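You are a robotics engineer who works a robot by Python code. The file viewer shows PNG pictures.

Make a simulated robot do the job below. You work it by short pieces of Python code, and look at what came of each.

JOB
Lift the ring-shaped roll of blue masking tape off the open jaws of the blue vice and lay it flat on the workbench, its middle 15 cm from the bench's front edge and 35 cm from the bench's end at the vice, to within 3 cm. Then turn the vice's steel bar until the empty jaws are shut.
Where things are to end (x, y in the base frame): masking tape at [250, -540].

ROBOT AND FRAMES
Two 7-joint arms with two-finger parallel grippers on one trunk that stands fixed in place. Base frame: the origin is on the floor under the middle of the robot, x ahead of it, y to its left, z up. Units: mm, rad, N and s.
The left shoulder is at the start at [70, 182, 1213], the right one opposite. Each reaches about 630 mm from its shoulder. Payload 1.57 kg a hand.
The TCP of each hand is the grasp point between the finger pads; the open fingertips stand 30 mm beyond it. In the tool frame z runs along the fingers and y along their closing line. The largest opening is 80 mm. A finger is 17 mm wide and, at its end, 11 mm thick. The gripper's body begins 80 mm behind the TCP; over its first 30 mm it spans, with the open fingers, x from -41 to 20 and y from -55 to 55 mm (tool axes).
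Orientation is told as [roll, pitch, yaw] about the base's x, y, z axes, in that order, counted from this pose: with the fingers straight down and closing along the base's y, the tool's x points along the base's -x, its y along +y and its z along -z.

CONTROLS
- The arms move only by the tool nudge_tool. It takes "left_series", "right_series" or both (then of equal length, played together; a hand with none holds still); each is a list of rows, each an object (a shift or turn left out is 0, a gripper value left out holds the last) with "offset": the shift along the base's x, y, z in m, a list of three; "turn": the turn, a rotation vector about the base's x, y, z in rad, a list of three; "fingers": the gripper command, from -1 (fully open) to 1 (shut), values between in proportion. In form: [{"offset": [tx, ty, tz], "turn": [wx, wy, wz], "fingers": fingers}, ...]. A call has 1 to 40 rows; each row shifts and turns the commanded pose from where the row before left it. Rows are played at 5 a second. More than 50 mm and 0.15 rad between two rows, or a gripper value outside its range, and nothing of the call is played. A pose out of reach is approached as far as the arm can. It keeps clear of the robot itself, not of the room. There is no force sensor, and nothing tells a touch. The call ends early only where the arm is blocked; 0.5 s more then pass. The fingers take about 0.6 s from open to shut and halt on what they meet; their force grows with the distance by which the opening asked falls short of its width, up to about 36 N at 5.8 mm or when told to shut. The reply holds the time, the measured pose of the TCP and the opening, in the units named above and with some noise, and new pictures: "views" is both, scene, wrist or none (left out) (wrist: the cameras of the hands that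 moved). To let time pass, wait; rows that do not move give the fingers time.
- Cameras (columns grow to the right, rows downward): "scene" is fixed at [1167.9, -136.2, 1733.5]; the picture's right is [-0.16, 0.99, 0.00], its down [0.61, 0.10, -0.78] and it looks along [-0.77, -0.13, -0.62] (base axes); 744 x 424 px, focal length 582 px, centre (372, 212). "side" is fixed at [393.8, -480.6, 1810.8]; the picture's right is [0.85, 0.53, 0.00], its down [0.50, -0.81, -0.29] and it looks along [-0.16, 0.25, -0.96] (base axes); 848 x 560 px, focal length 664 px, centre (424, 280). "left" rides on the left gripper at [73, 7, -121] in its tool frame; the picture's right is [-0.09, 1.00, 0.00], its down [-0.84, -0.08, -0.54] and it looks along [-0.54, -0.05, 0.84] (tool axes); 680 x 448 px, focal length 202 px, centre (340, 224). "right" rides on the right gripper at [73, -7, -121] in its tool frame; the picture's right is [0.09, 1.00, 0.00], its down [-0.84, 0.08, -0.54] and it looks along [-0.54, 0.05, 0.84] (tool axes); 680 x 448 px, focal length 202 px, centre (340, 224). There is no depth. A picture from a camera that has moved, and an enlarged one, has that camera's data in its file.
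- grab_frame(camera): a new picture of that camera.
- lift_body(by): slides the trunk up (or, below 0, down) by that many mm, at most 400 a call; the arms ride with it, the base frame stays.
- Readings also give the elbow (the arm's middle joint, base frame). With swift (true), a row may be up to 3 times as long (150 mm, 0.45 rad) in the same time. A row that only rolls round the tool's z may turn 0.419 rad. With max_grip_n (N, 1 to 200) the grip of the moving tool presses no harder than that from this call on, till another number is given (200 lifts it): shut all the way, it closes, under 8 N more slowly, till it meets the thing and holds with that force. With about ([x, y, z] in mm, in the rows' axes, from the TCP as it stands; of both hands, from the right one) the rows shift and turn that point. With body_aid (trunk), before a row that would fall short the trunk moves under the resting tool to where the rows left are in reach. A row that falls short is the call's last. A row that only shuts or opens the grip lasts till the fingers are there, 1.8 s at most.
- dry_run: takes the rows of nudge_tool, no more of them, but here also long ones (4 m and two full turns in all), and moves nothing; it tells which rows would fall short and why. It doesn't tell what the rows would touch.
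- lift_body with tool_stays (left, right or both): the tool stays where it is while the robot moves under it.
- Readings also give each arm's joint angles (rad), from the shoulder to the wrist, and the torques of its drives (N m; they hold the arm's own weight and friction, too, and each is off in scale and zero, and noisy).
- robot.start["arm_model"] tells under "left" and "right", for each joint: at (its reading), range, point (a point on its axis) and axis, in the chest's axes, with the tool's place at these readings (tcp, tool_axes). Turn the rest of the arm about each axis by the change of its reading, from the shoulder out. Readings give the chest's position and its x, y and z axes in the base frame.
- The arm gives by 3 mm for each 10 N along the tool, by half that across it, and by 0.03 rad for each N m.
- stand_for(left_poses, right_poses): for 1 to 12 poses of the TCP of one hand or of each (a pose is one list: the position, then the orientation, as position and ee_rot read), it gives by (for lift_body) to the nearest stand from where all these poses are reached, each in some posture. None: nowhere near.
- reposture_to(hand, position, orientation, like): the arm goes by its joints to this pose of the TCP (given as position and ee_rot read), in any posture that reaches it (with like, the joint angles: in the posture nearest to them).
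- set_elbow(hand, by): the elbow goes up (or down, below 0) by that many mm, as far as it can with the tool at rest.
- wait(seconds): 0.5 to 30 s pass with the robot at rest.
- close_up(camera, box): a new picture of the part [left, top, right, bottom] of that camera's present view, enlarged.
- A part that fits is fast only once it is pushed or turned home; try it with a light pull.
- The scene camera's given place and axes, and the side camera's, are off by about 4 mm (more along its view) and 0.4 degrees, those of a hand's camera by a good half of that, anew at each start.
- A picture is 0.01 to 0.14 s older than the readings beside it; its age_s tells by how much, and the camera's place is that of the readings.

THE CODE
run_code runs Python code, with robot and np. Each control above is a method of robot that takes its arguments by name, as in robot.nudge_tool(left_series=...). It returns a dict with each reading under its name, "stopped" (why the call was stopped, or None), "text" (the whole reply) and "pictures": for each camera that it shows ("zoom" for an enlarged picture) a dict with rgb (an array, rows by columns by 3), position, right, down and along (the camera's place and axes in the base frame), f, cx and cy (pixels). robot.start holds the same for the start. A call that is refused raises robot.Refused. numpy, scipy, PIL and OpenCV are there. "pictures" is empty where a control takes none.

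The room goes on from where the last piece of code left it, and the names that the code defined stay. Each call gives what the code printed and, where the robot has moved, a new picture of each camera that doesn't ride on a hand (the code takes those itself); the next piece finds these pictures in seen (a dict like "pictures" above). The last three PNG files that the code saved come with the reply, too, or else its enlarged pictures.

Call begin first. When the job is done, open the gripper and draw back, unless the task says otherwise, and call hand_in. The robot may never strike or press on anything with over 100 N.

Request:
begin()

```text
The code runs in /workdir/runs/start0.
time_s: 0.0
left_position: [274.5, -49.2, 1212.3]
left_ee_rot: [0.003, 0.002, 0.0]
left_finger_gap: 80.1
left_joint angles: [2.178, -0.119, -1.281, 1.201, -1.047, 1.943, -1.63]
left_joint torques: [4.41, 2.44, 2.35, -1.1, 0.03, 0.03, 0.0]
left_elbow: [241.4, 135.0, 1343.1]
right_position: [227.3, -239.4, 1219.6]
right_ee_rot: [0.001, 0.002, 0.001]
right_finger_gap: 80.2
right_joint angles: [0.138, 2.246, 0.572, 1.946, -0.642, 1.843, -2.468]
right_joint torques: [1.72, 2.91, 1.91, -2.02, 0.01, 0.0, 0.0]
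right_elbow: [69.4, -344.4, 1360.8]
trunk travel left (down, up): [-850.0, 90.0]
chest position: [3.1, -0.5, 1211.7]
chest axes: [[1.0, 0.0004, -0.0016], [-0.0004, 1.0, 0.0017], [0.0016, -0.0017, 1.0]]
at 0 s; pictures: scene, side
```

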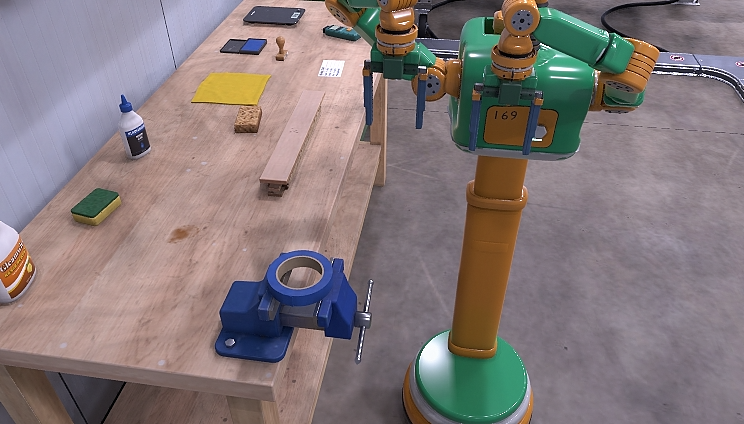

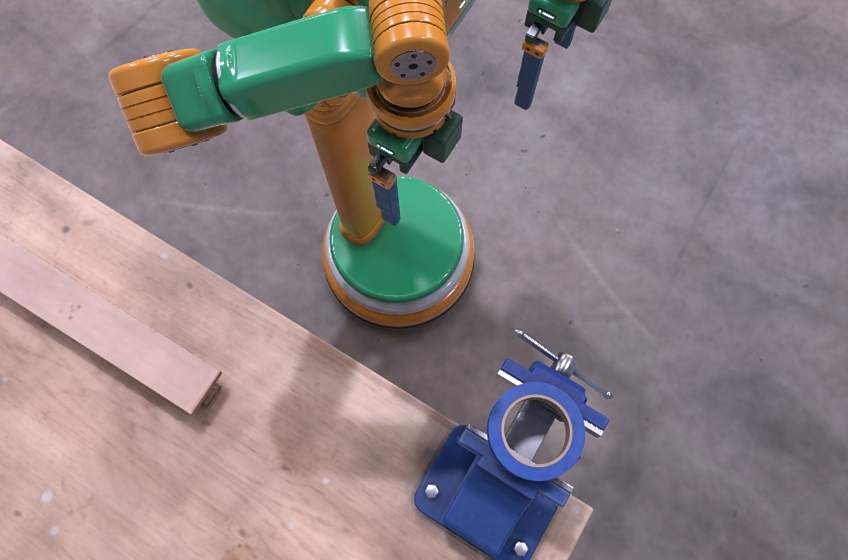

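```python
import numpy as np, json
from PIL import Image
s=robot.start
print(s.keys())
print(s['arm_model'])
for k,p in s['pictures'].items():
    print(k,{a:b for a,b in p.items() if a!='rgb'})
r=robot.close_up(camera='scene',box=[200,230,400,380]); Z1=r['pictures']['zoom']; Image.fromarray(Z1['rgb']).save('a.png');print({a:b for a,b in Z1.items() if a!='rgb'},Z1['rgb'].shape)
r=robot.close_up(camera='side',box=[400,310,650,560]); Z2=r['pictures']['zoom']; Image.fromarray(Z2['rgb']).save('b.png');print({a:b for a,b in Z2.items() if a!='rgb'},Z2['rgb'].shape)
```

```text
dict_keys(['stopped', 'text', 'time_s', 'left_position', 'left_ee_rot', 'left_finger_gap', 'left_joint angles', 'left_joint torques', 'left_elbow', 'right_position', 'right_ee_rot', 'right_finger_gap', 'right_joint angles', 'right_joint torques', 'right_elbow', 'trunk travel left (down, up)', 'chest position', 'chest axes', 'pictures', 'arm_model'])
{'left': {'at': [2.17817, -0.11781, -1.2802, 1.20148, -1.04632, 1.94255, -1.63014], 'range': [[-1.15192, 2.96706], [-0.40143, 2.56563], [-2.56563, 2.56563], [0.03491, 2.51327], [-2.86234, 2.86234], [-2.00713, 2.00713], [-3.00197, 3.00197]], 'point': [[68.0, 131.8, -0.3], [68.0, 184.0, -0.4], [121.4, 176.4, 36.8], [240.2, 137.3, 127.6], [262.8, 82.6, 161.6], [270.3, -44.8, 211.7], [270.5, -44.9, 156.7]], 'axis': [[0.0, -1.0, 0.0017], [-0.572, 0.0014, 0.8203], [-0.8146, 0.1167, -0.5682], [0.5204, -0.2859, -0.8047], [-0.0549, 0.9291, -0.3656], [0.9982, 0.0598, 0.002], [-0.0021, 0.0024, 1.0]], 'slides': [False, False, False, False, False, False, False], 'tcp': [270.8, -45.3, 1.7], 'tool_axes': [[-1.0, -0.0004, -0.0021], [-0.0004, 1.0, -0.0024], [0.0021, -0.0024, -1.0]]}, 'right': {'at': [0.13718, 2.24624, 0.5716, 1.94691, -0.64193, 1.84254, -2.46807], 'range': [[-1.15192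, 2.96706], [-0.40143, 2.56563], [-2.56563, 2.56563], [0.03491, 2.51327], [-2.86234, 2.86234], [-2.00713, 2.00713], [-3.00197, 3.00197]], 'point': [[68.0, -127.8, 0.1], [68.0, -180.0, 0.2], [62.4, -231.1, 40.9], [66.5, -342.6, 147.7], [119.6, -317.3, 182.3], [222.7, -234.8, 219.2], [222.8, -234.9, 164.2]], 'axis': [[0.0, -1.0, 0.0017], [-0.9904, -0.0002, -0.1384], [-0.0865, -0.7794, 0.6206], [-0.6266, 0.5268, 0.5743], [0.7522, 0.6017, 0.2687], [-0.624, 0.7814, -0.0031], [0.0022, -0.0022, -1.0]], 'slides': [False, False, False, False, False, False, False], 'tcp': [223.1, -235.2, 9.2], 'tool_axes': [[-1.0, -0.0003, -0.0022], [-0.0003, 1.0, -0.0022], [0.0022, -0.0022, -1.0]]}}
scene {'position': array([1167.9, -136.2, 1733.5]), 'right': array([-0.1598,  0.9871,  0.    ]), 'down': array([ 0.6127,  0.0992, -0.784 ]), 'along': array([-0.7739, -0.1253, -0.6207]), 'f': 582.5, 'cx': 372.0, 'cy': 212.0, 'age_s': 0.076}
right {'position': array([ 154.9, -245.7, 1340.5]), 'right': array([-0.0928,  0.9957,  0.0012]), 'down': array([0.8374, 0.0774, 0.541 ]), 'along': array([ 0.5386,  0.0512, -0.841 ]), 'f': 201.9, 'cx': 340.0, 'cy': 224.0, 'age_s': 0.084}
left {'position': array([ 202.2,  -43.6, 1335.8]), 'right': array([ 9.330e-02,  9.956e-01, -4.000e-04]), 'down': array([ 0.8375, -0.0783,  0.5409]), 'along': array([ 0.5385, -0.0508, -0.8411]), 'f': 201.9, 'cx': 340.0, 'cy': 224.0, 'age_s': 0.09}
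side {'position': array([ 393.8, -480.6, 1810.8]), 'right': array([0.8492, 0.528 , 0.    ]), 'down': array([ 0.5046, -0.8117, -0.2941]), 'along': array([-0.1553,  0.2498, -0.9558]), 'f': 663.5, 'cx': 424.0, 'cy': 280.0, 'age_s': 0.091}
{'position': array([1167.9, -136.2, 1733.5]), 'right': array([-0.1598,  0.9871,  0.    ]), 'down': array([ 0.6127,  0.0992, -0.784 ]), 'along': array([-0.7739, -0.1253, -0.6207]), 'f': 1646.4, 'cx': 575.5, 'cy': -50.9, 'age_s': 0.076} (424, 744, 3)
{'position': array([ 393.8, -480.6, 1810.8]), 'right': array([0.8492, 0.528 , 0.    ]), 'down': array([ 0.5046, -0.8117, -0.2941]), 'along': array([-0.1553,  0.2498, -0.9558]), 'f': 1486.2, 'cx': 197.8, 'cy': -67.2, 'age_s': 0.091} (560, 848, 3)
at 0 s; pictures: a.png, b.png
```

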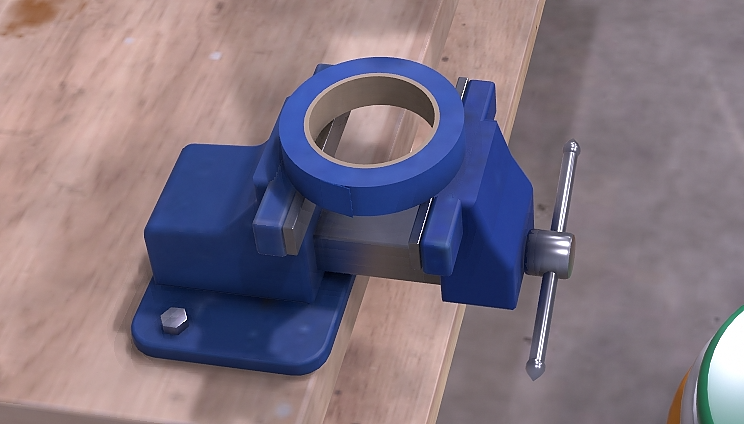

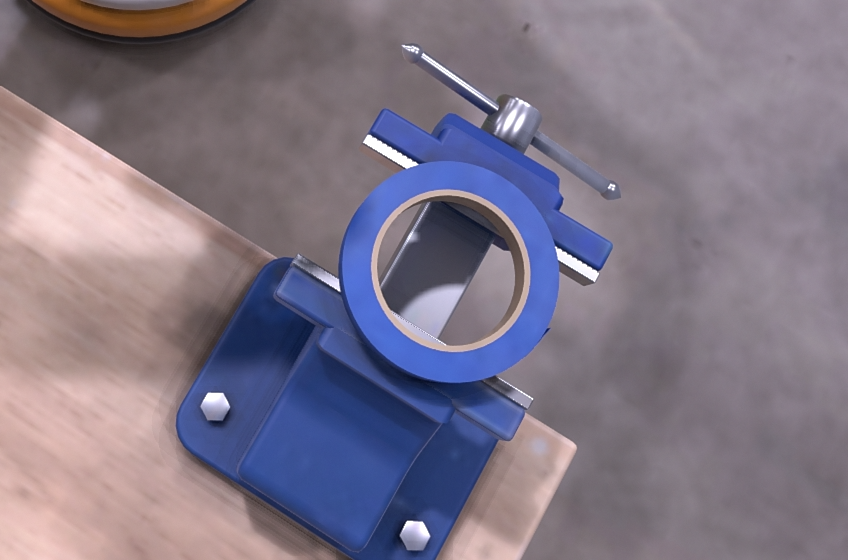

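```python
def ray(c,u,v):
    d=np.array(c['along'])+np.array(c['right'])*(u-c['cx'])/c['f']+np.array(c['down'])*(v-c['cy'])/c['f']
    return np.array(c['position'],float),d/np.linalg.norm(d)
def tri(*obs):
    A=np.zeros((3,3));b=np.zeros(3);R=[]
    for c,u,v in obs:
        o,d=ray(c,u,v);M=np.eye(3)-np.outer(d,d);A+=M;b+=M@o;R.append((o,M))
    p=np.linalg.solve(A,b)
    return p.round(1),[round(float(np.linalg.norm(M@(p-o))),1) for o,M in R]
def onz(c,u,v,z):
    o,d=ray(c,u,v);return (o+d*(z-o[2])/d[2]).round(1)
def proj(c,p):
    q=np.array(p,float)-c['position'];z=q@c['along']
    return np.array([c['cx']+c['f']*(q@c['right'])/z,c['cy']+c['f']*(q@c['down'])/z])
S=s['pictures']['scene'];D=s['pictures']['side']
for n,a,b in [('bar1',(574,141),(402,46)),('bar2',(534,379),(620,198)),('bolt',(174,316),(415,535)),('tape',(372,121),(450,271)),('jawF +x top',(296,230),(532,400)),('jawM +x top',(417,245),(598,275)),('jawM -x top',(467,79),(367,136)),('hub end',(573,256),(521,101))]:
    print(n,tri((Z1,*a),(Z2,*b)))
print('corner',tri((S,273,385),(D,592,508)))
print('board',tri((S,288,182),(D,221,372)),tri((S,260,179),(D,193,413)))
Image.fromarray(s['pictures']['right']['rgb']).save('a.png')
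Image.fromarray(s['pictures']['left']['rgb']).save('b.png')
```

```text
bar1 (array([ 395.6, -257.3,  953.8]), [5.2, 5.2])
bar2 (array([ 553.6, -256.4,  905.7]), [5.0, 5.0])
bolt (array([ 542.6, -488.1,  905.5]), [6.5, 6.5])
tape (array([ 475.1, -368. , 1031.2]), [5.8, 5.8])
jawF +x top (array([ 545.3, -398.1, 1004.7]), [5.1, 5.1])
jawM +x top (array([ 545.2, -324.6, 1005.5]), [5.8, 5.8])
jawM -x top (array([ 404.4, -325.5, 1007.8]), [5.6, 5.6])
hub end (array([ 473.3, -244. ,  930.1]), [6.6, 6.6])
corner (array([ 601.4, -394. ,  881.1]), [6.0, 6.0])
board (array([  93.8, -505.9,  938.7]), [4.5, 4.5]) (array([  97.9, -569.7,  943.4]), [7.1, 7.1])
at 0 s; pictures: a.png, b.png
```

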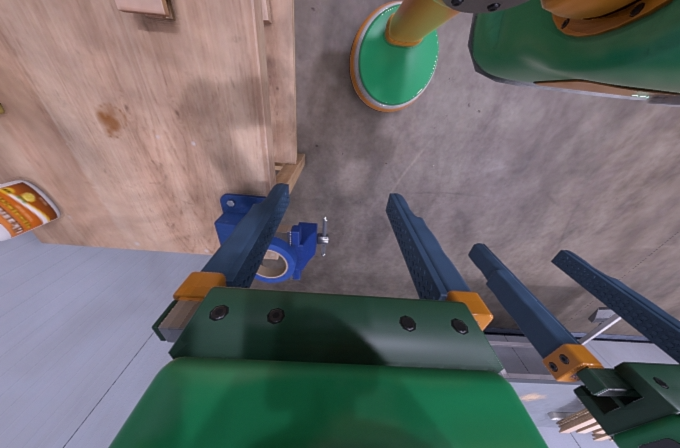

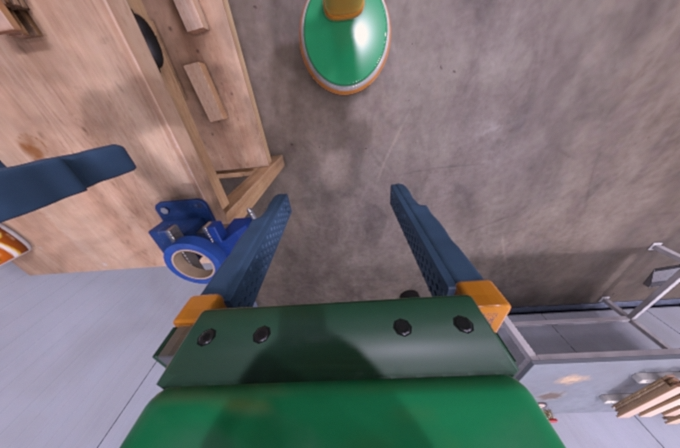

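```python
from scipy.spatial.transform import Rotation as Rot
R0=np.diag([-1.,1,-1])
def Rof(rpy): return Rot.from_euler('xyz',rpy).as_matrix()@R0
def rpyof(R): return Rot.from_matrix(R@R0.T).as_euler('xyz')
last=dict(s)
def upd(r):
    global last
    if 'right_position' in r or 'left_position' in r: last.update({k:v for k,v in r.items()})
    return r
def pose(h): return np.array(last[h+'_position'],float),Rof(last[h+'_ee_rot'])
def rows_between(p0,Ra,p1,Rb,step=40,astep=0.13,fingers=None):
    d=np.array(p1,float)-p0; w=Rot.from_matrix(Rb@Ra.T).as_rotvec()
    n=int(max(1,np.ceil(np.linalg.norm(d)/step),np.ceil(np.linalg.norm(w)/astep)))
    row={'offset':(d/n/1000).tolist(),'turn':(w/n).tolist()}
    if fingers is not None: row['fingers']=fingers
    return [dict(row) for _ in range(n)]
def show(r,h):
    print('t',r.get('time_s'),'stopped',r['stopped'],h,r[h+'_position'],r[h+'_ee_rot'],'gap',r[h+'_finger_gap'],'\n  q',r[h+'_joint angles'],'tq',r[h+'_joint torques'],'elbow',r[h+'_elbow'],'chest',r.get('chest position'))
def move(h,p,R=None,step=40,astep=0.13,fingers=None,views='none',quiet=False,**kw):
    p0,Ra=pose(h)
    rows=rows_between(p0,Ra,p,Ra if R is None else R,step,astep,fingers)
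    r=upd(robot.nudge_tool(**{h+'_series':rows},views=views,**kw))
    if not quiet: show(r,h)
    return r
def dry(h,way):
    p0,Ra=pose(h);rows=[]
    for p,R in way:
        rows.append({'offset':((np.array(p)-p0)/1000).tolist(),'turn':Rot.from_matrix(R@Ra.T).as_rotvec().tolist()});p0=np.array(p,float);Ra=R
    r=robot.dry_run(**{h+'_series':rows});print(r['text']);return r
def save(c,n,sc=1):
    im=Image.fromarray(c['rgb'])
    if sc!=1: im=im.resize((int(im.width*sc),int(im.height*sc)),Image.LANCZOS)
    im.save(n)
Rg=Rof([0,0,-np.pi/2])
dry('right',[([400,-340,1150],Rg),([428,-368,1120],Rg),([428,-368,1040],Rg),([428,-368,1110],Rg),([203,-540,1100],Rg),([203,-540,920],Rg)])
```

```text
every row is in reach
at 0 s; pictures: scene, side
```

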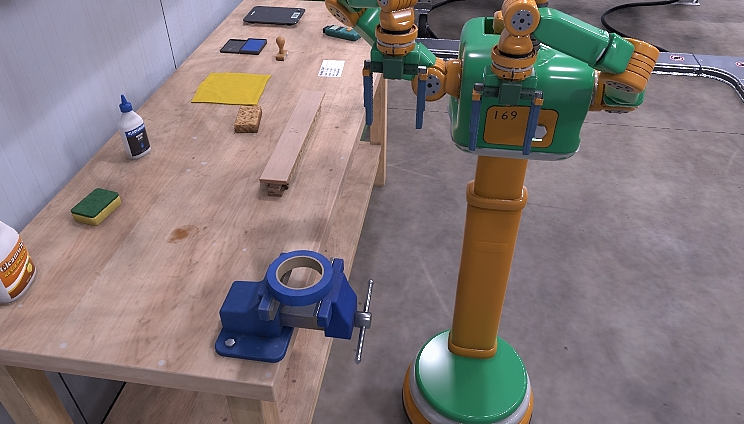

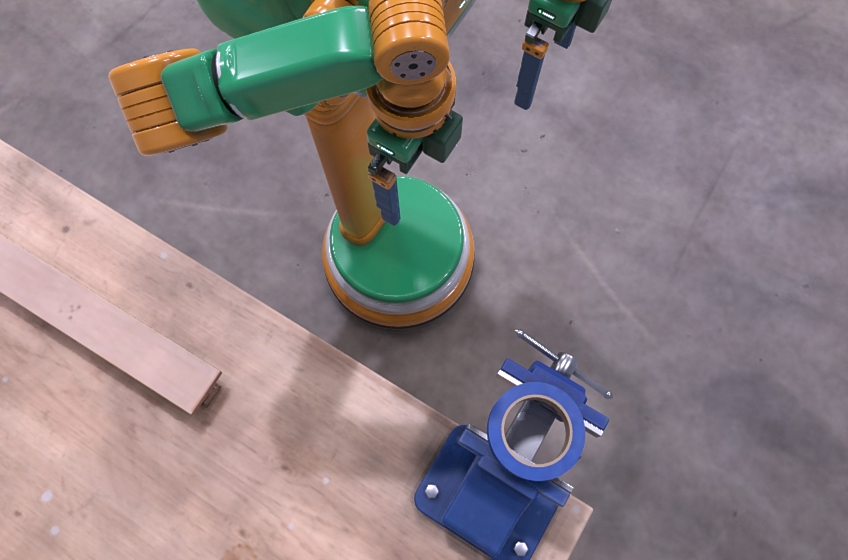

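```python
r=move('right',[330,-320,1180],Rof([0,0,-0.7]))
r=move('right',[400,-320,1130],Rg,views='wrist')
W1=r['pictures']['right'];save(W1,'a.png',1.5)
r=move('right',[428,-368,1110],Rg,views='wrist')
W2=r['pictures']['right'];save(W2,'b.png',1.5)
```

```text
t 1.7 stopped None right [329.5, -321.1, 1178.9] [-0.004, 0.003, -0.696] gap 80.2 
  q [-0.244, 2.323, 0.37, 1.477, -0.853, 1.665, -2.267] tq [3.87, 4.21, 2.38, -1.83, -0.03, -0.04, -0.05] elbow [129.3, -334.0, 1360.2] chest [3.2, -1.9, 1211.7]
t 4.2 stopped None right [398.9, -316.5, 1132.3] [-0.001, -0.004, -1.577] gap 80.2 
  q [-0.686, 2.421, 0.557, 1.168, -0.885, 1.552, -1.459] tq [5.79, 2.37, 2.19, -1.59, 0.01, -0.02, 0.01] elbow [195.1, -318.0, 1333.0] chest [3.2, -1.6, 1211.5]
t 5.4 stopped None right [428.5, -369.7, 1109.4] [0.004, 0.001, -1.57] gap 80.2 
  q [-1.009, 2.501, 0.597, 0.6, -0.834, 1.623, -1.813] tq [5.93, 2.68, 1.49, -2.05, -0.01, -0.11, -0.01] elbow [234.1, -303.0, 1292.4] chest [2.9, -1.6, 1211.5]
at 5 s; pictures: scene, side, a.png, b.png
```

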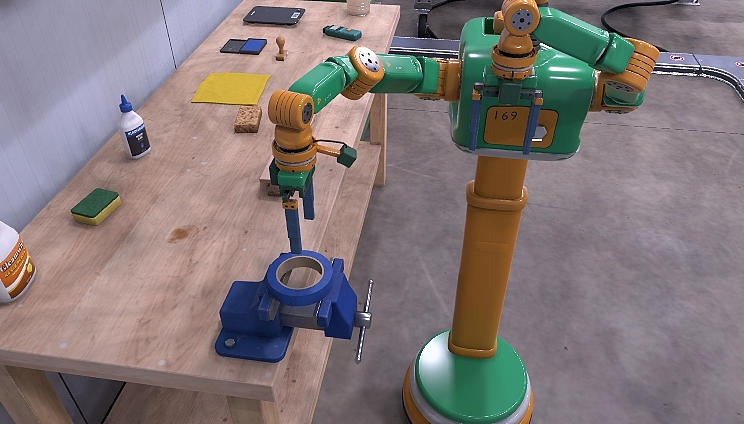

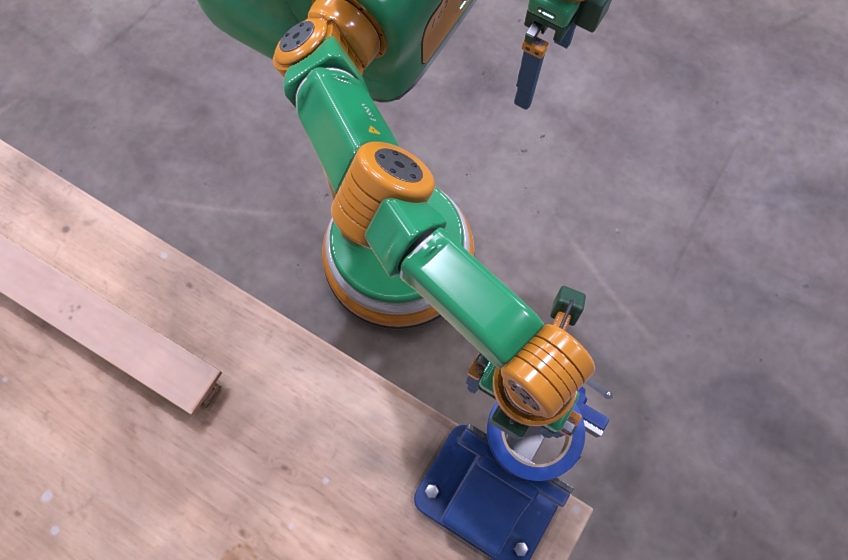

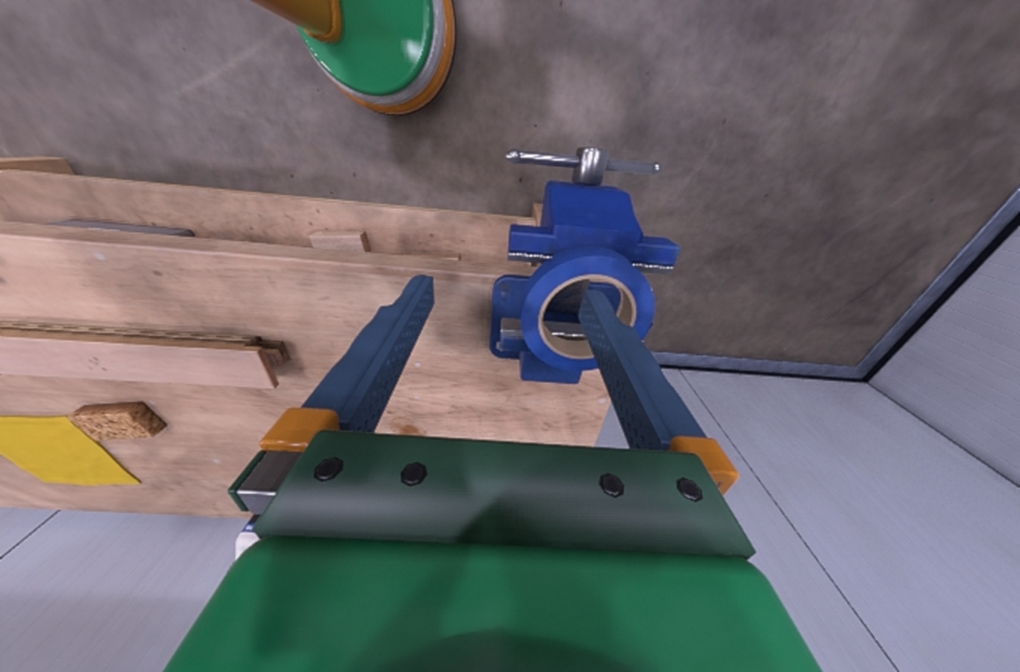

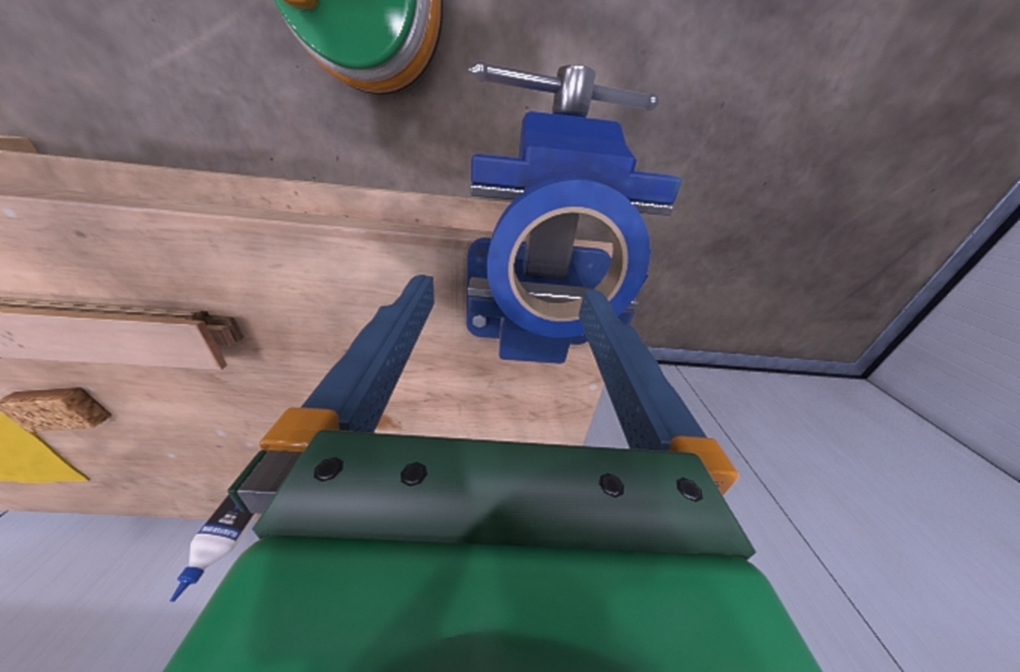

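```python
k=1/1.5
print('bar1',tri((W1,506*k,156*k),(W2,469*k,69*k),(Z1,574,141),(Z2,402,46)), tri((W1,506*k,156*k),(W2,469*k,69*k)),tri((W2,469*k,69*k),(Z1,574,141)))
print('bar2',tri((W1,661*k,168*k),(W2,659*k,102*k),(Z1,534,379),(Z2,620,198)),tri((W2,659*k,102*k),(Z1,534,379)))
print('tape',tri((W1,587*k,317*k),(W2,569*k,265*k),(Z1,372,121),(Z2,450,271)),tri((W2,569*k,265*k),(Z1,372,121)))
r=robot.close_up(camera='right',box=[290,30,470,250]);W2z=r['pictures']['zoom'];save(W2z,'a.png',1.5)
print({a:b for a,b in W2z.items() if a!='rgb'})
# fingertip check
p,R=pose('right')
for sy in(-1,1):
    for dx in(8.5,-8.5):
        print(proj(W2,p+R@np.array([dx,sy*40,30]))*1.5)
```

```text
bar1 (array([ 393.1, -257.3,  951.8]), [2.3, 0.7, 5.7, 5.4]) (array([ 391.5, -257.4,  950.6]), [0.9, 0.9]) (array([ 393.2, -259.7,  949.6]), [3.0, 3.0])
bar2 (array([ 551.1, -256.4,  901.3]), [2.9, 0.5, 5.5, 5.7]) (array([ 551.7, -258.8,  900.6]), [2.9, 2.9])
tape (array([ 472.5, -367.2, 1026.7]), [2.5, 2.2, 7.4, 5.1]) (array([ 473.1, -370.4, 1024.7]), [4.6, 4.6])
{'position': array([ 423.4, -296.6, 1230.4]), 'right': array([0.9955, 0.0946, 0.0054]), 'down': array([ 0.0766, -0.8373,  0.5413]), 'along': array([ 0.0557, -0.5385, -0.8408]), 'f': 411.1, 'cx': 258.5, 'cy': 395.1, 'age_s': 0.093}
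[431.30920629 278.45167104]
[432.71995686 307.04887779]
[580.29899326 291.43969921]
[573.79088603 318.66410714]
at 5 s; pictures: a.png
```

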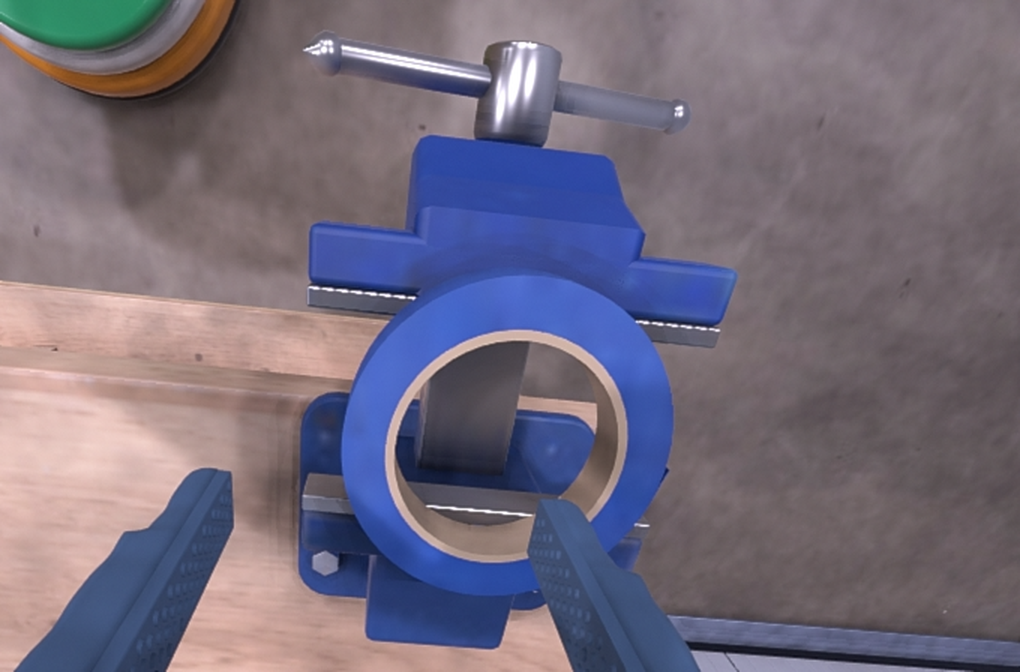

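```python
def fitc(P):
    P=np.array(P)[:,:2];A=np.c_[2*P,np.ones(len(P))];x=np.linalg.lstsq(A,(P**2).sum(1),rcond=None)[0]
    r=np.sqrt(x[2]+x[0]**2+x[1]**2);return x[:2].round(1),round(r,1),(np.linalg.norm(P-x[:2],axis=1)-r).round(1)
for z in(1022,1026,1030):
    print(z,'outer',fitc([onz(W2z,u*k,v*k,z) for u,v in[(342,445),(673,420),(520,275),(500,596),(385,330),(627,535)]]),
      'core out',fitc([onz(W2z,u*k,v*k,z) for u,v in[(386,455),(627,430),(520,330),(495,563)]]))
    print('  side',fitc([onz(Z2,u,v,z) for u,v in[(340,270),(560,272),(450,161),(450,383)]]),fitc([onz(Z2,u,v,z) for u,v in[(371,270),(530,272),(450,190),(450,351)]]))
    print('  scene',fitc([onz(Z1,u,v,z) for u,v in[(304,124),(440,116),(372,72),(372,168)]]))
print('jawM -x',tri((W2z,308*k,286*k),(Z1,467,79),(Z2,367,136)))
print('jawM +x',tri((W2z,720*k,327*k),(Z1,417,245),(Z2,598,275)))
print('bar1',tri((W2z,303*k,50*k),(Z1,574,139),(Z2,401,46)))
print('bar2',tri((W2z,692*k,117*k),(Z1,534,381),(Z2,621,198)))
for n,u,v in [('hub front top',523,41),('hub back',510,143),('body front top -x',422,136),('body front top +x',610,157)]:
    print(n,[onz(W2z,u*k,v*k,z) for z in(926,940,955)])
```

```text
1022 outer (array([ 472.8, -370. ]), np.float64(58.2), array([-1. , -0.3, -0.5,  0.1,  1.3,  0.3])) core out (array([ 473.2, -370.4]), np.float64(42.3), array([-0.2, -0.2,  0.2,  0.1]))
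  side (array([ 473.3, -360.7]), np.float64(56.7), array([ 0.3,  0.3, -0.3, -0.3])) (array([ 473.5, -360.4]), np.float64(41.1), array([ 0.2,  0.2, -0.2, -0.2]))
  scene (array([ 466.7, -376.6]), np.float64(42.0), array([-0.3, -0.3,  0.3,  0.3]))
1026 outer (array([ 471.8, -368.7]), np.float64(57.0), array([-0.9, -0.3, -0.5,  0.1,  1.2,  0.3])) core out (array([ 472.3, -369. ]), np.float64(41.5), array([-0.1, -0.1,  0.1,  0.1]))
  side (array([ 472.9, -361.3]), np.float64(56.5), array([ 0.3,  0.3, -0.3, -0.3])) (array([ 473., -361.]), np.float64(40.9), array([ 0.2,  0.2, -0.2, -0.2]))
  scene (array([ 470.6, -375.2]), np.float64(41.8), array([-0.3, -0.3,  0.3,  0.3]))
1030 outer (array([ 470.9, -367.2]), np.float64(55.9), array([-0.9, -0.3, -0.5,  0.1,  1.3,  0.3])) core out (array([ 471.3, -367.5]), np.float64(40.6), array([-0.1, -0.1,  0.2,  0.1]))
  side (array([ 472.6, -361.9]), np.float64(56.1), array([ 0.3,  0.3, -0.3, -0.3])) (array([ 472.7, -361.6]), np.float64(40.7), array([ 0.2,  0.2, -0.2, -0.2]))
  scene (array([ 474.6, -373.9]), np.float64(41.5), array([-0.3, -0.3,  0.3,  0.3]))
jawM -x (array([ 402.8, -324.9, 1006.5]), [2.2, 6.5, 4.9])
jawM +x (array([ 543.9, -324.3, 1003.1]), [1.8, 6.4, 5.5])
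bar1 (array([ 393.8, -257.7,  954.1]), [1.5, 5.2, 4.8])
bar2 (array([ 552.8, -256.1,  902.3]), [1.8, 5.4, 5.4])
hub front top [array([ 470.7, -243.4,  926. ]), array([ 468.5, -245.9,  940. ]), array([ 466.2, -248.5,  955. ])]
hub back [array([ 472. , -274.2,  926. ]), array([ 469.8, -275.2,  940. ]), array([ 467.4, -276.3,  955. ])]
body front top -x [array([ 436.7, -275.3,  926. ]), array([ 436.1, -276.3,  940. ]), array([ 435.4, -277.3,  955. ])]
body front top +x [array([ 513.2, -274.9,  926. ]), array([ 509.1, -275.9,  940. ]), array([ 504.7, -277. ,  955. ])]
at 5 s; pictures: none, as the robot has not moved
```

```python
r=move('right',[424.7,-368,1075],Rg,fingers=-0.2,step=20)
r=move('right',[424.7,-368,1039],Rg,step=12,views='wrist')
r=robot.close_up(camera='right',box=[260,90,480,290]);save(r['pictures']['zoom'],'a.png',1.5)
r=robot.close_up(camera='scene',box=[230,210,390,340]);save(r['pictures']['zoom'],'b.png',1.3)
```

```text
t 6.3 stopped None right [425.0, -366.2, 1074.6] [-0.001, -0.001, -1.569] gap 48.2 
  q [-0.986, 2.423, 0.565, 0.827, -0.862, 1.475, -1.723] tq [6.58, 1.87, 1.88, -1.77, 0.03, 0.06, -0.03] elbow [221.6, -316.5, 1292.8] chest [3.4, -2.1, 1211.5]
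t 7.4 stopped None right [424.4, -368.7, 1039.7] [-0.001, -0.001, -1.569] gap 48.2 
  q [-1.052, 2.389, 0.555, 0.885, -0.866, 1.361, -1.71] tq [5.82, 2.72, 2.08, -1.88, 0.07, 0.04, -0.03] elbow [223.8, -324.2, 1276.8] chest [3.1, -1.8, 1211.5]
at 7 s; pictures: scene, side, a.png, b.png
```

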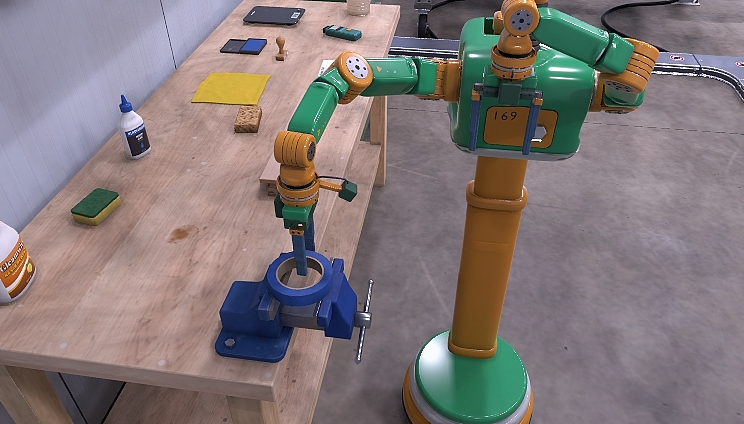

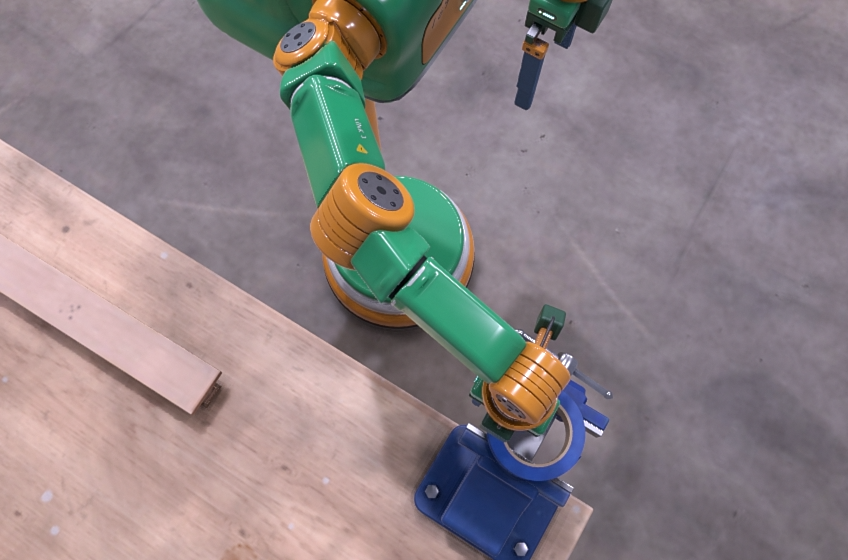

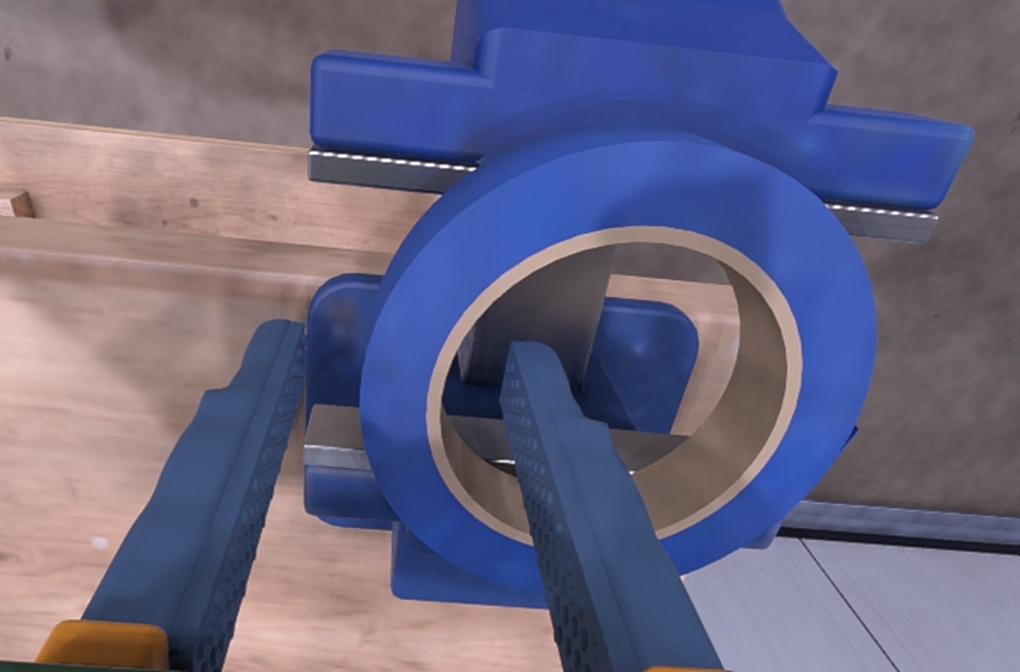

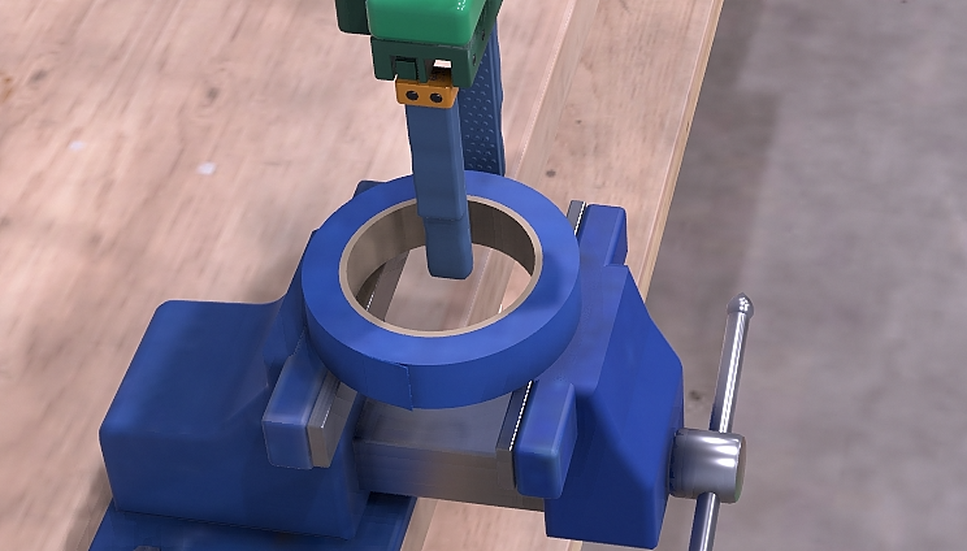

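```python
r=upd(robot.nudge_tool(right_series=[{'fingers':1}],max_grip_n=25));show(r,'right')
r=upd(robot.wait(seconds=0.6));show(r,'right')
pg=pose('right')[0]
r=move('right',[424.7,-368,1085],Rg,step=12,views='wrist')
r=robot.close_up(camera='right',box=[260,90,480,290]);Tz=r['pictures']['zoom'];save(Tz,'a.png',1.5)
r=robot.close_up(camera='scene',box=[230,190,390,320]);save(r['pictures']['zoom'],'b.png',1.3)
```

```text
t 8.5 stopped None right [424.2, -368.2, 1039.3] [-0.004, -0.004, -1.566] gap 18.2 
  q [-1.051, 2.393, 0.552, 0.89, -0.867, 1.361, -1.705] tq [6.59, 2.5, 1.84, -1.74, -0.05, 0.02, 0.03] elbow [224.4, -321.2, 1280.3] chest [3.3, -2.0, 1211.5]
t 9.1 stopped None right [425.8, -367.9, 1039.0] [-0.006, -0.002, -1.566] gap 18.1 
  q [-1.058, 2.398, 0.555, 0.876, -0.864, 1.368, -1.71] tq [6.95, 1.85, 1.94, -1.81, -0.01, -0.06, 0.02] elbow [227.0, -320.8, 1276.9] chest [3.5, -2.0, 1211.4]
t 10.3 stopped None right [423.7, -370.0, 1086.9] [0.007, 0.005, -1.577] gap 18.1 
  q [-0.958, 2.423, 0.553, 0.81, -0.85, 1.499, -1.735] tq [6.03, 2.47, 2.01, -2.3, 0.1, 0.01, -0.04] elbow [221.6, -317.5, 1299.5] chest [3.3, -1.9, 1211.4]
at 10 s; pictures: scene, side, a.png, b.png
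```

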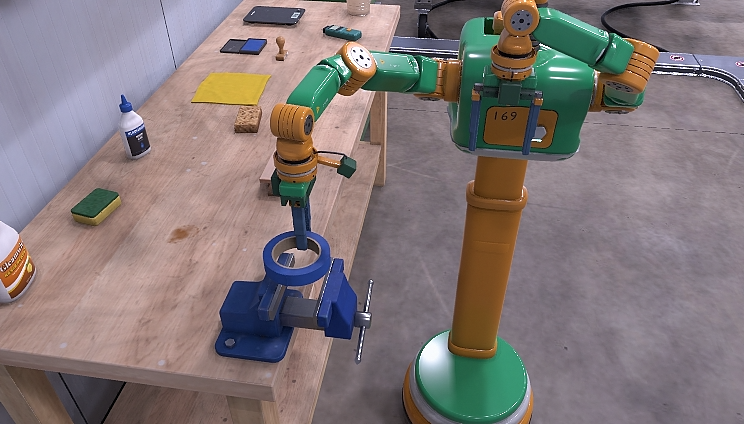

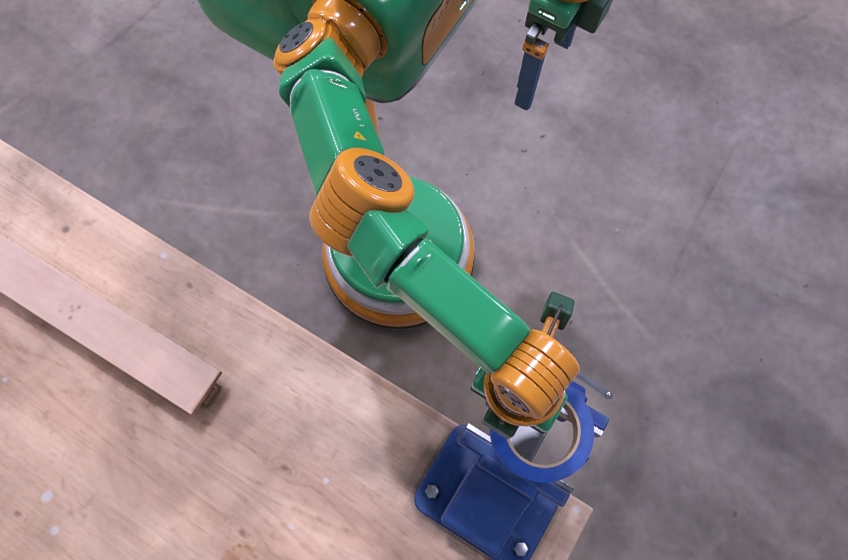

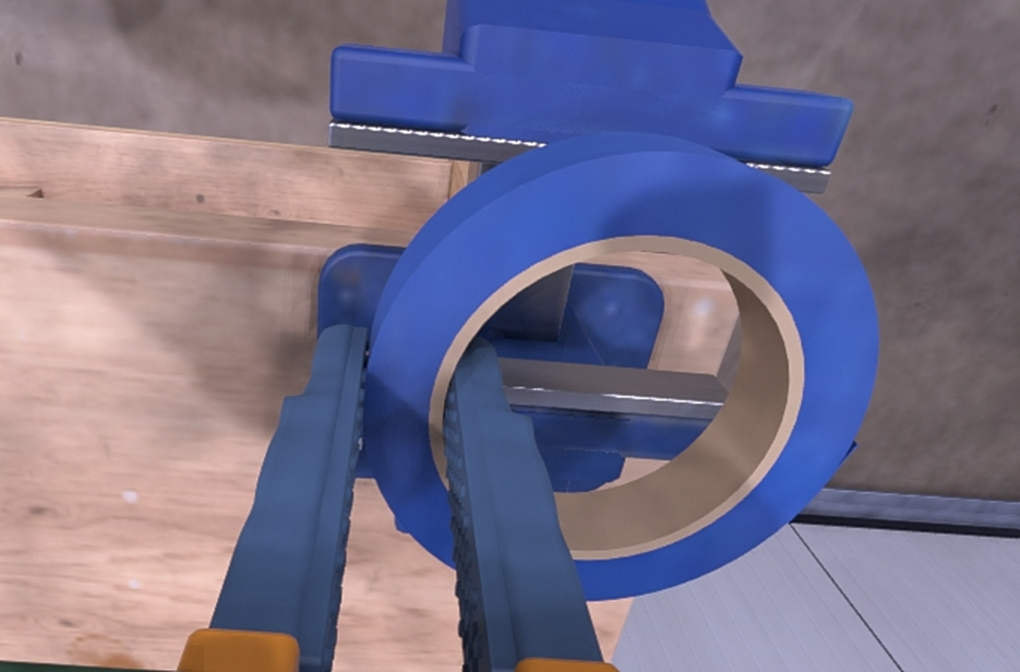

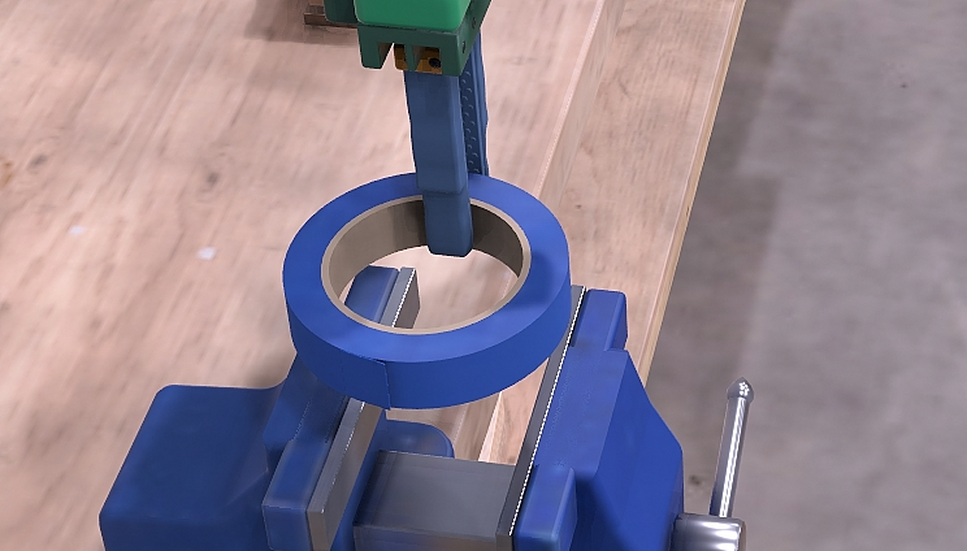

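```python
r=move('right',[300,-440,1085],Rg,step=30)
r=move('right',[203,-480,1060],Rg,step=30,views='wrist');B1=r['pictures']['right'];save(B1,'a.png',1.5)
r=move('right',[203,-540,975],Rg,step=30,views='wrist');B2=r['pictures']['right'];save(B2,'b.png',1.5)
```

```text
t 11.9 stopped None right [300.7, -439.4, 1082.6] [-0.005, -0.002, -1.574] gap 18.1 
  q [-0.178, 1.836, 0.234, 1.395, -1.328, 1.665, -1.679] tq [3.43, 5.8, 3.06, -0.57, -0.03, -0.01, -0.04] elbow [103.2, -386.8, 1268.2] chest [3.1, -1.6, 1214.1]
t 13.8 stopped None right [201.6, -479.2, 1061.6] [-0.001, 0.0, -1.565] gap 18.0 
  q [-0.955, 1.26, 1.447, 1.592, -1.763, 2.035, -1.901] tq [1.61, 3.45, 3.15, 0.38, -0.03, 0.03, -0.04] elbow [34.8, -398.2, 1185.3] chest [2.3, -2.5, 1215.2]
t 15.0 stopped None right [203.7, -541.7, 974.6] [0.003, -0.002, -1.575] gap 18.1 
  q [-0.817, 1.323, 0.977, 1.126, -1.787, 1.618, -2.211] tq [1.1, 5.4, 2.92, 0.3, 0.03, -0.14, 0.0] elbow [54.0, -398.0, 1180.1] chest [2.4, -4.7, 1214.9]
at 15 s; pictures: scene, side, a.png, b.png
```

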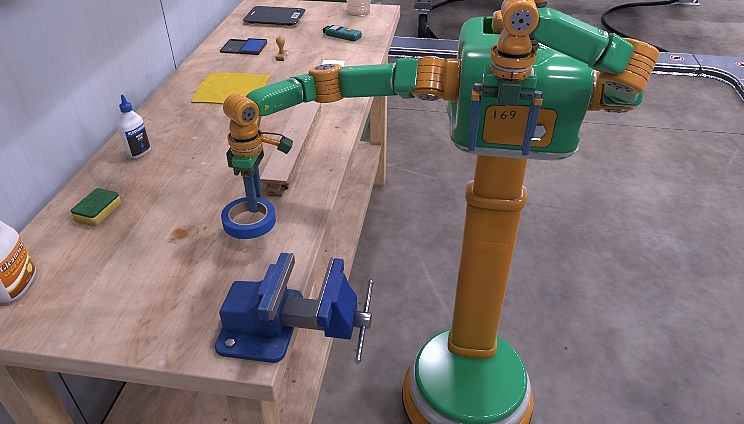

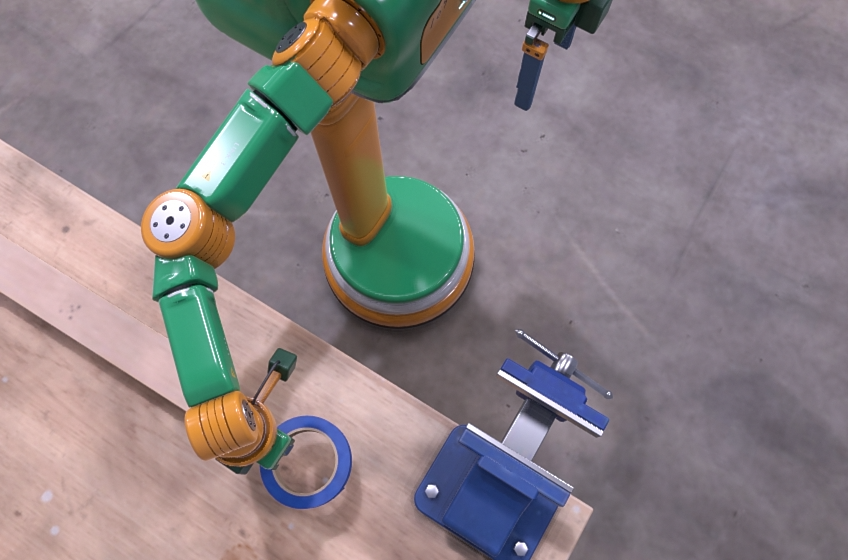

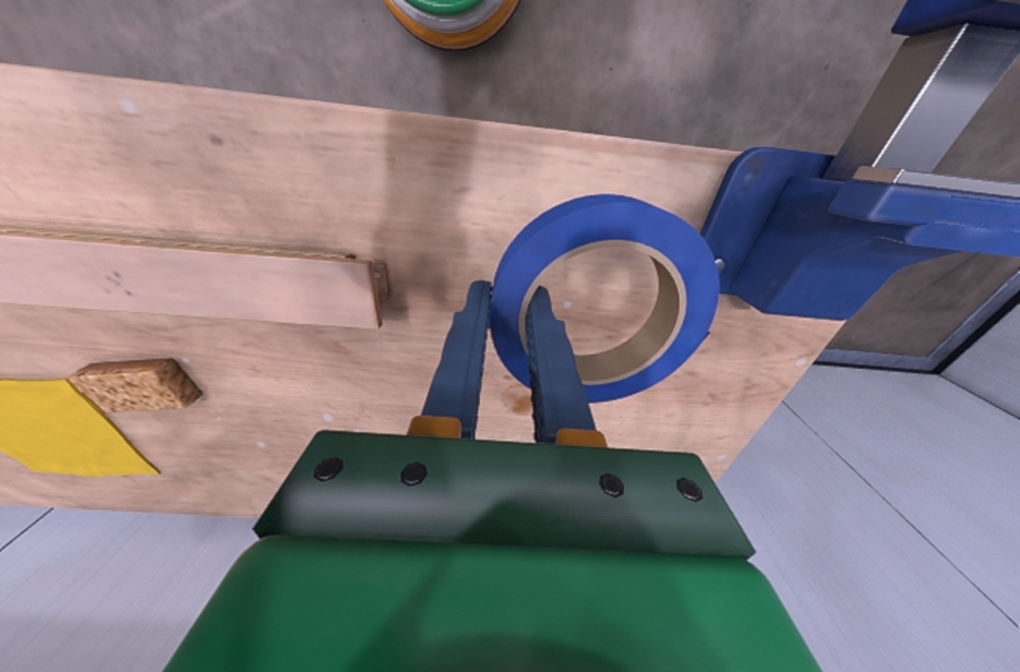

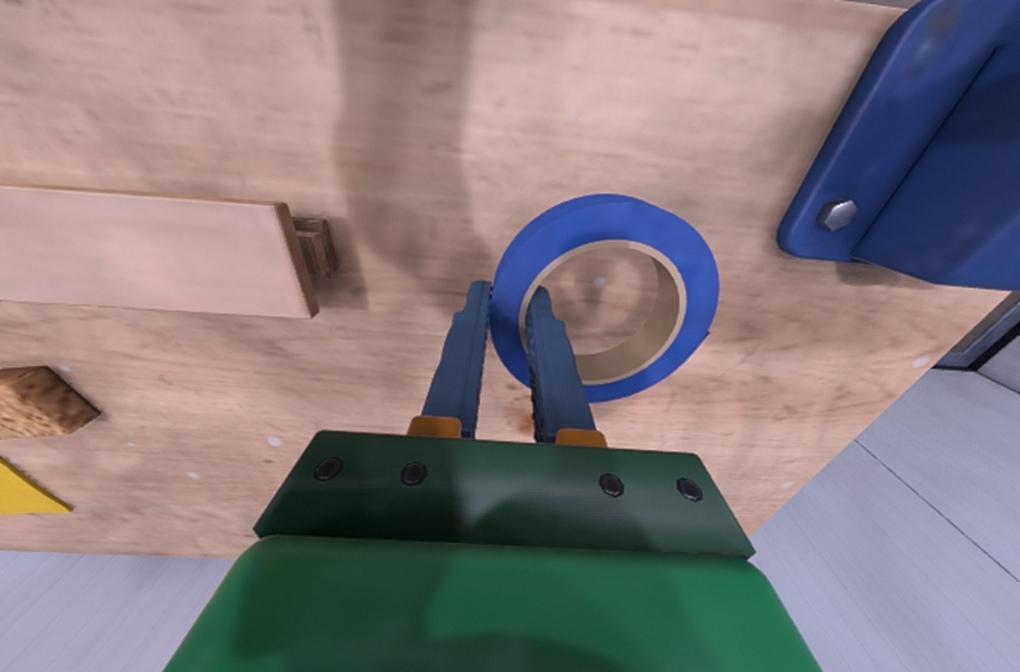

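```python
print(tri((B1,567*k,304*k),(B2,599*k,282*k)),tri((B1,567*k,304*k),(B2,599*k,282*k),(D,326,481)))
print(tri((B1,328*k,418*k),(B2,273*k,442*k)),tri((B1,328*k,418*k),(B2,273*k,442*k),(D,46,496)))
print(tri((B1,801*k,361*k),(B2,921*k,361*k)))
print(tri((B1,127*k,105*k),(D,163,256)))
print('bolt',tri((B2,838*k,213*k),(W2z,325*k,563*k),(D,432,492)))
for z in (880,885,890):
    print(z,onz(B1,10*k,64*k,z),onz(B1,735*k,151*k,z),onz(B2,1010*k,292*k,z),onz(B2,755*k,530*k,z))
p,R=pose('right')
for dz in (-9,-11,-13):
    print(dz,fitc([onz(B2,u*k,v*k,p[2]+dz) for u,v in[(520,325),(686,295),(612,240),(595,385)]]))
```

```text
(array([ 274.3, -553.4,  880.2]), [0.8, 0.8]) (array([ 276.1, -551. ,  880.2]), [3.1, 2.9, 5.8])
(array([ -28.6, -761.4,  884.6]), [1.5, 1.5]) (array([ -24.5, -756.8,  888.2]), [1.6, 1.9, 1.6])
(array([ 585.3, -604.4,  878. ]), [0.8, 0.8])
(array([-100.5, -412.4,  889.7]), [1.5, 1.5])
bolt (array([ 405.4, -487.3,  898.7]), [2.7, 3.1, 4.6])
880 [-183.1 -396.5  880. ] [ 388.5 -396.8  880. ] [ 594.5 -533.4  880. ] [ 594.5 -910.7  880. ]
885 [-176.8 -396.7  885. ] [ 385.4 -397.   885. ] [ 585.2 -531.9  885. ] [ 585.3 -900.4  885. ]
890 [-170.5 -396.9  890. ] [ 382.2 -397.2  890. ] [ 576.  -530.4  890. ] [ 576.1 -890.2  890. ]
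-9 (array([ 250. , -540.7]), np.float64(40.5), array([-0.3, -0.3,  0.3,  0.2]))
-11 (array([ 250.8, -541.8]), np.float64(41.1), array([-0.3, -0.3,  0.3,  0.2]))
-13 (array([ 251.6, -542.9]), np.float64(41.7), array([-0.3, -0.3,  0.3,  0.2]))
at 15 s; pictures: none, as the robot has not moved
```

```python
r=move('right',[202.5,-540,930],Rg,step=12)
for z in (923,919,916.5):
    r=move('right',[202.5,-540,z],Rg,step=4,views='wrist')
    c=r['pictures']['right']
r=robot.close_up(camera='right',box=[260,90,480,290]);save(r['pictures']['zoom'],'a.png',1.5)
r=robot.close_up(camera='scene',box=[195,180,315,280]);save(r['pictures']['zoom'],'b.png',1.3)
```

```text
t 17.0 stopped None right [203.0, -538.5, 930.8] [0.001, -0.002, -1.568] gap 18.1 
  q [-0.738, 1.318, 0.707, 1.08, -1.717, 1.44, -2.224] tq [1.89, 6.13, 2.88, 0.0, 0.11, -0.04, -0.03] elbow [54.2, -398.0, 1171.1] chest [2.2, -2.7, 1212.0]
t 17.8 stopped None right [202.7, -541.3, 923.2] [0.001, -0.001, -1.568] gap 18.1 
  q [-0.714, 1.33, 0.632, 1.047, -1.684, 1.395, -2.238] tq [1.04, 5.62, 3.19, 0.3, -0.02, -0.1, 0.04] elbow [58.7, -394.9, 1168.4] chest [2.4, -2.8, 1212.0]
t 18.4 stopped None right [202.5, -538.5, 917.9] [0.001, -0.002, -1.568] gap 18.1 
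  q [-0.707, 1.328, 0.604, 1.052, -1.677, 1.375, -2.231] tq [1.55, 5.49, 3.22, 0.04, 0.04, 0.02, -0.05] elbow [60.1, -399.9, 1170.4] chest [2.4, -2.8, 1212.0]
t 19.7 stopped None right [201.9, -540.5, 917.7] [-0.005, 0.006, -1.577] gap 18.1 
  q [-0.674, 1.354, 0.538, 1.005, -1.634, 1.361, -2.248] tq [1.15, 5.71, 2.95, 0.08, 0.0, 0.04, 0.03] elbow [64.0, -396.6, 1174.3] chest [2.5, -2.8, 1212.0]
at 20 s; pictures: scene, side, a.png, b.png
```

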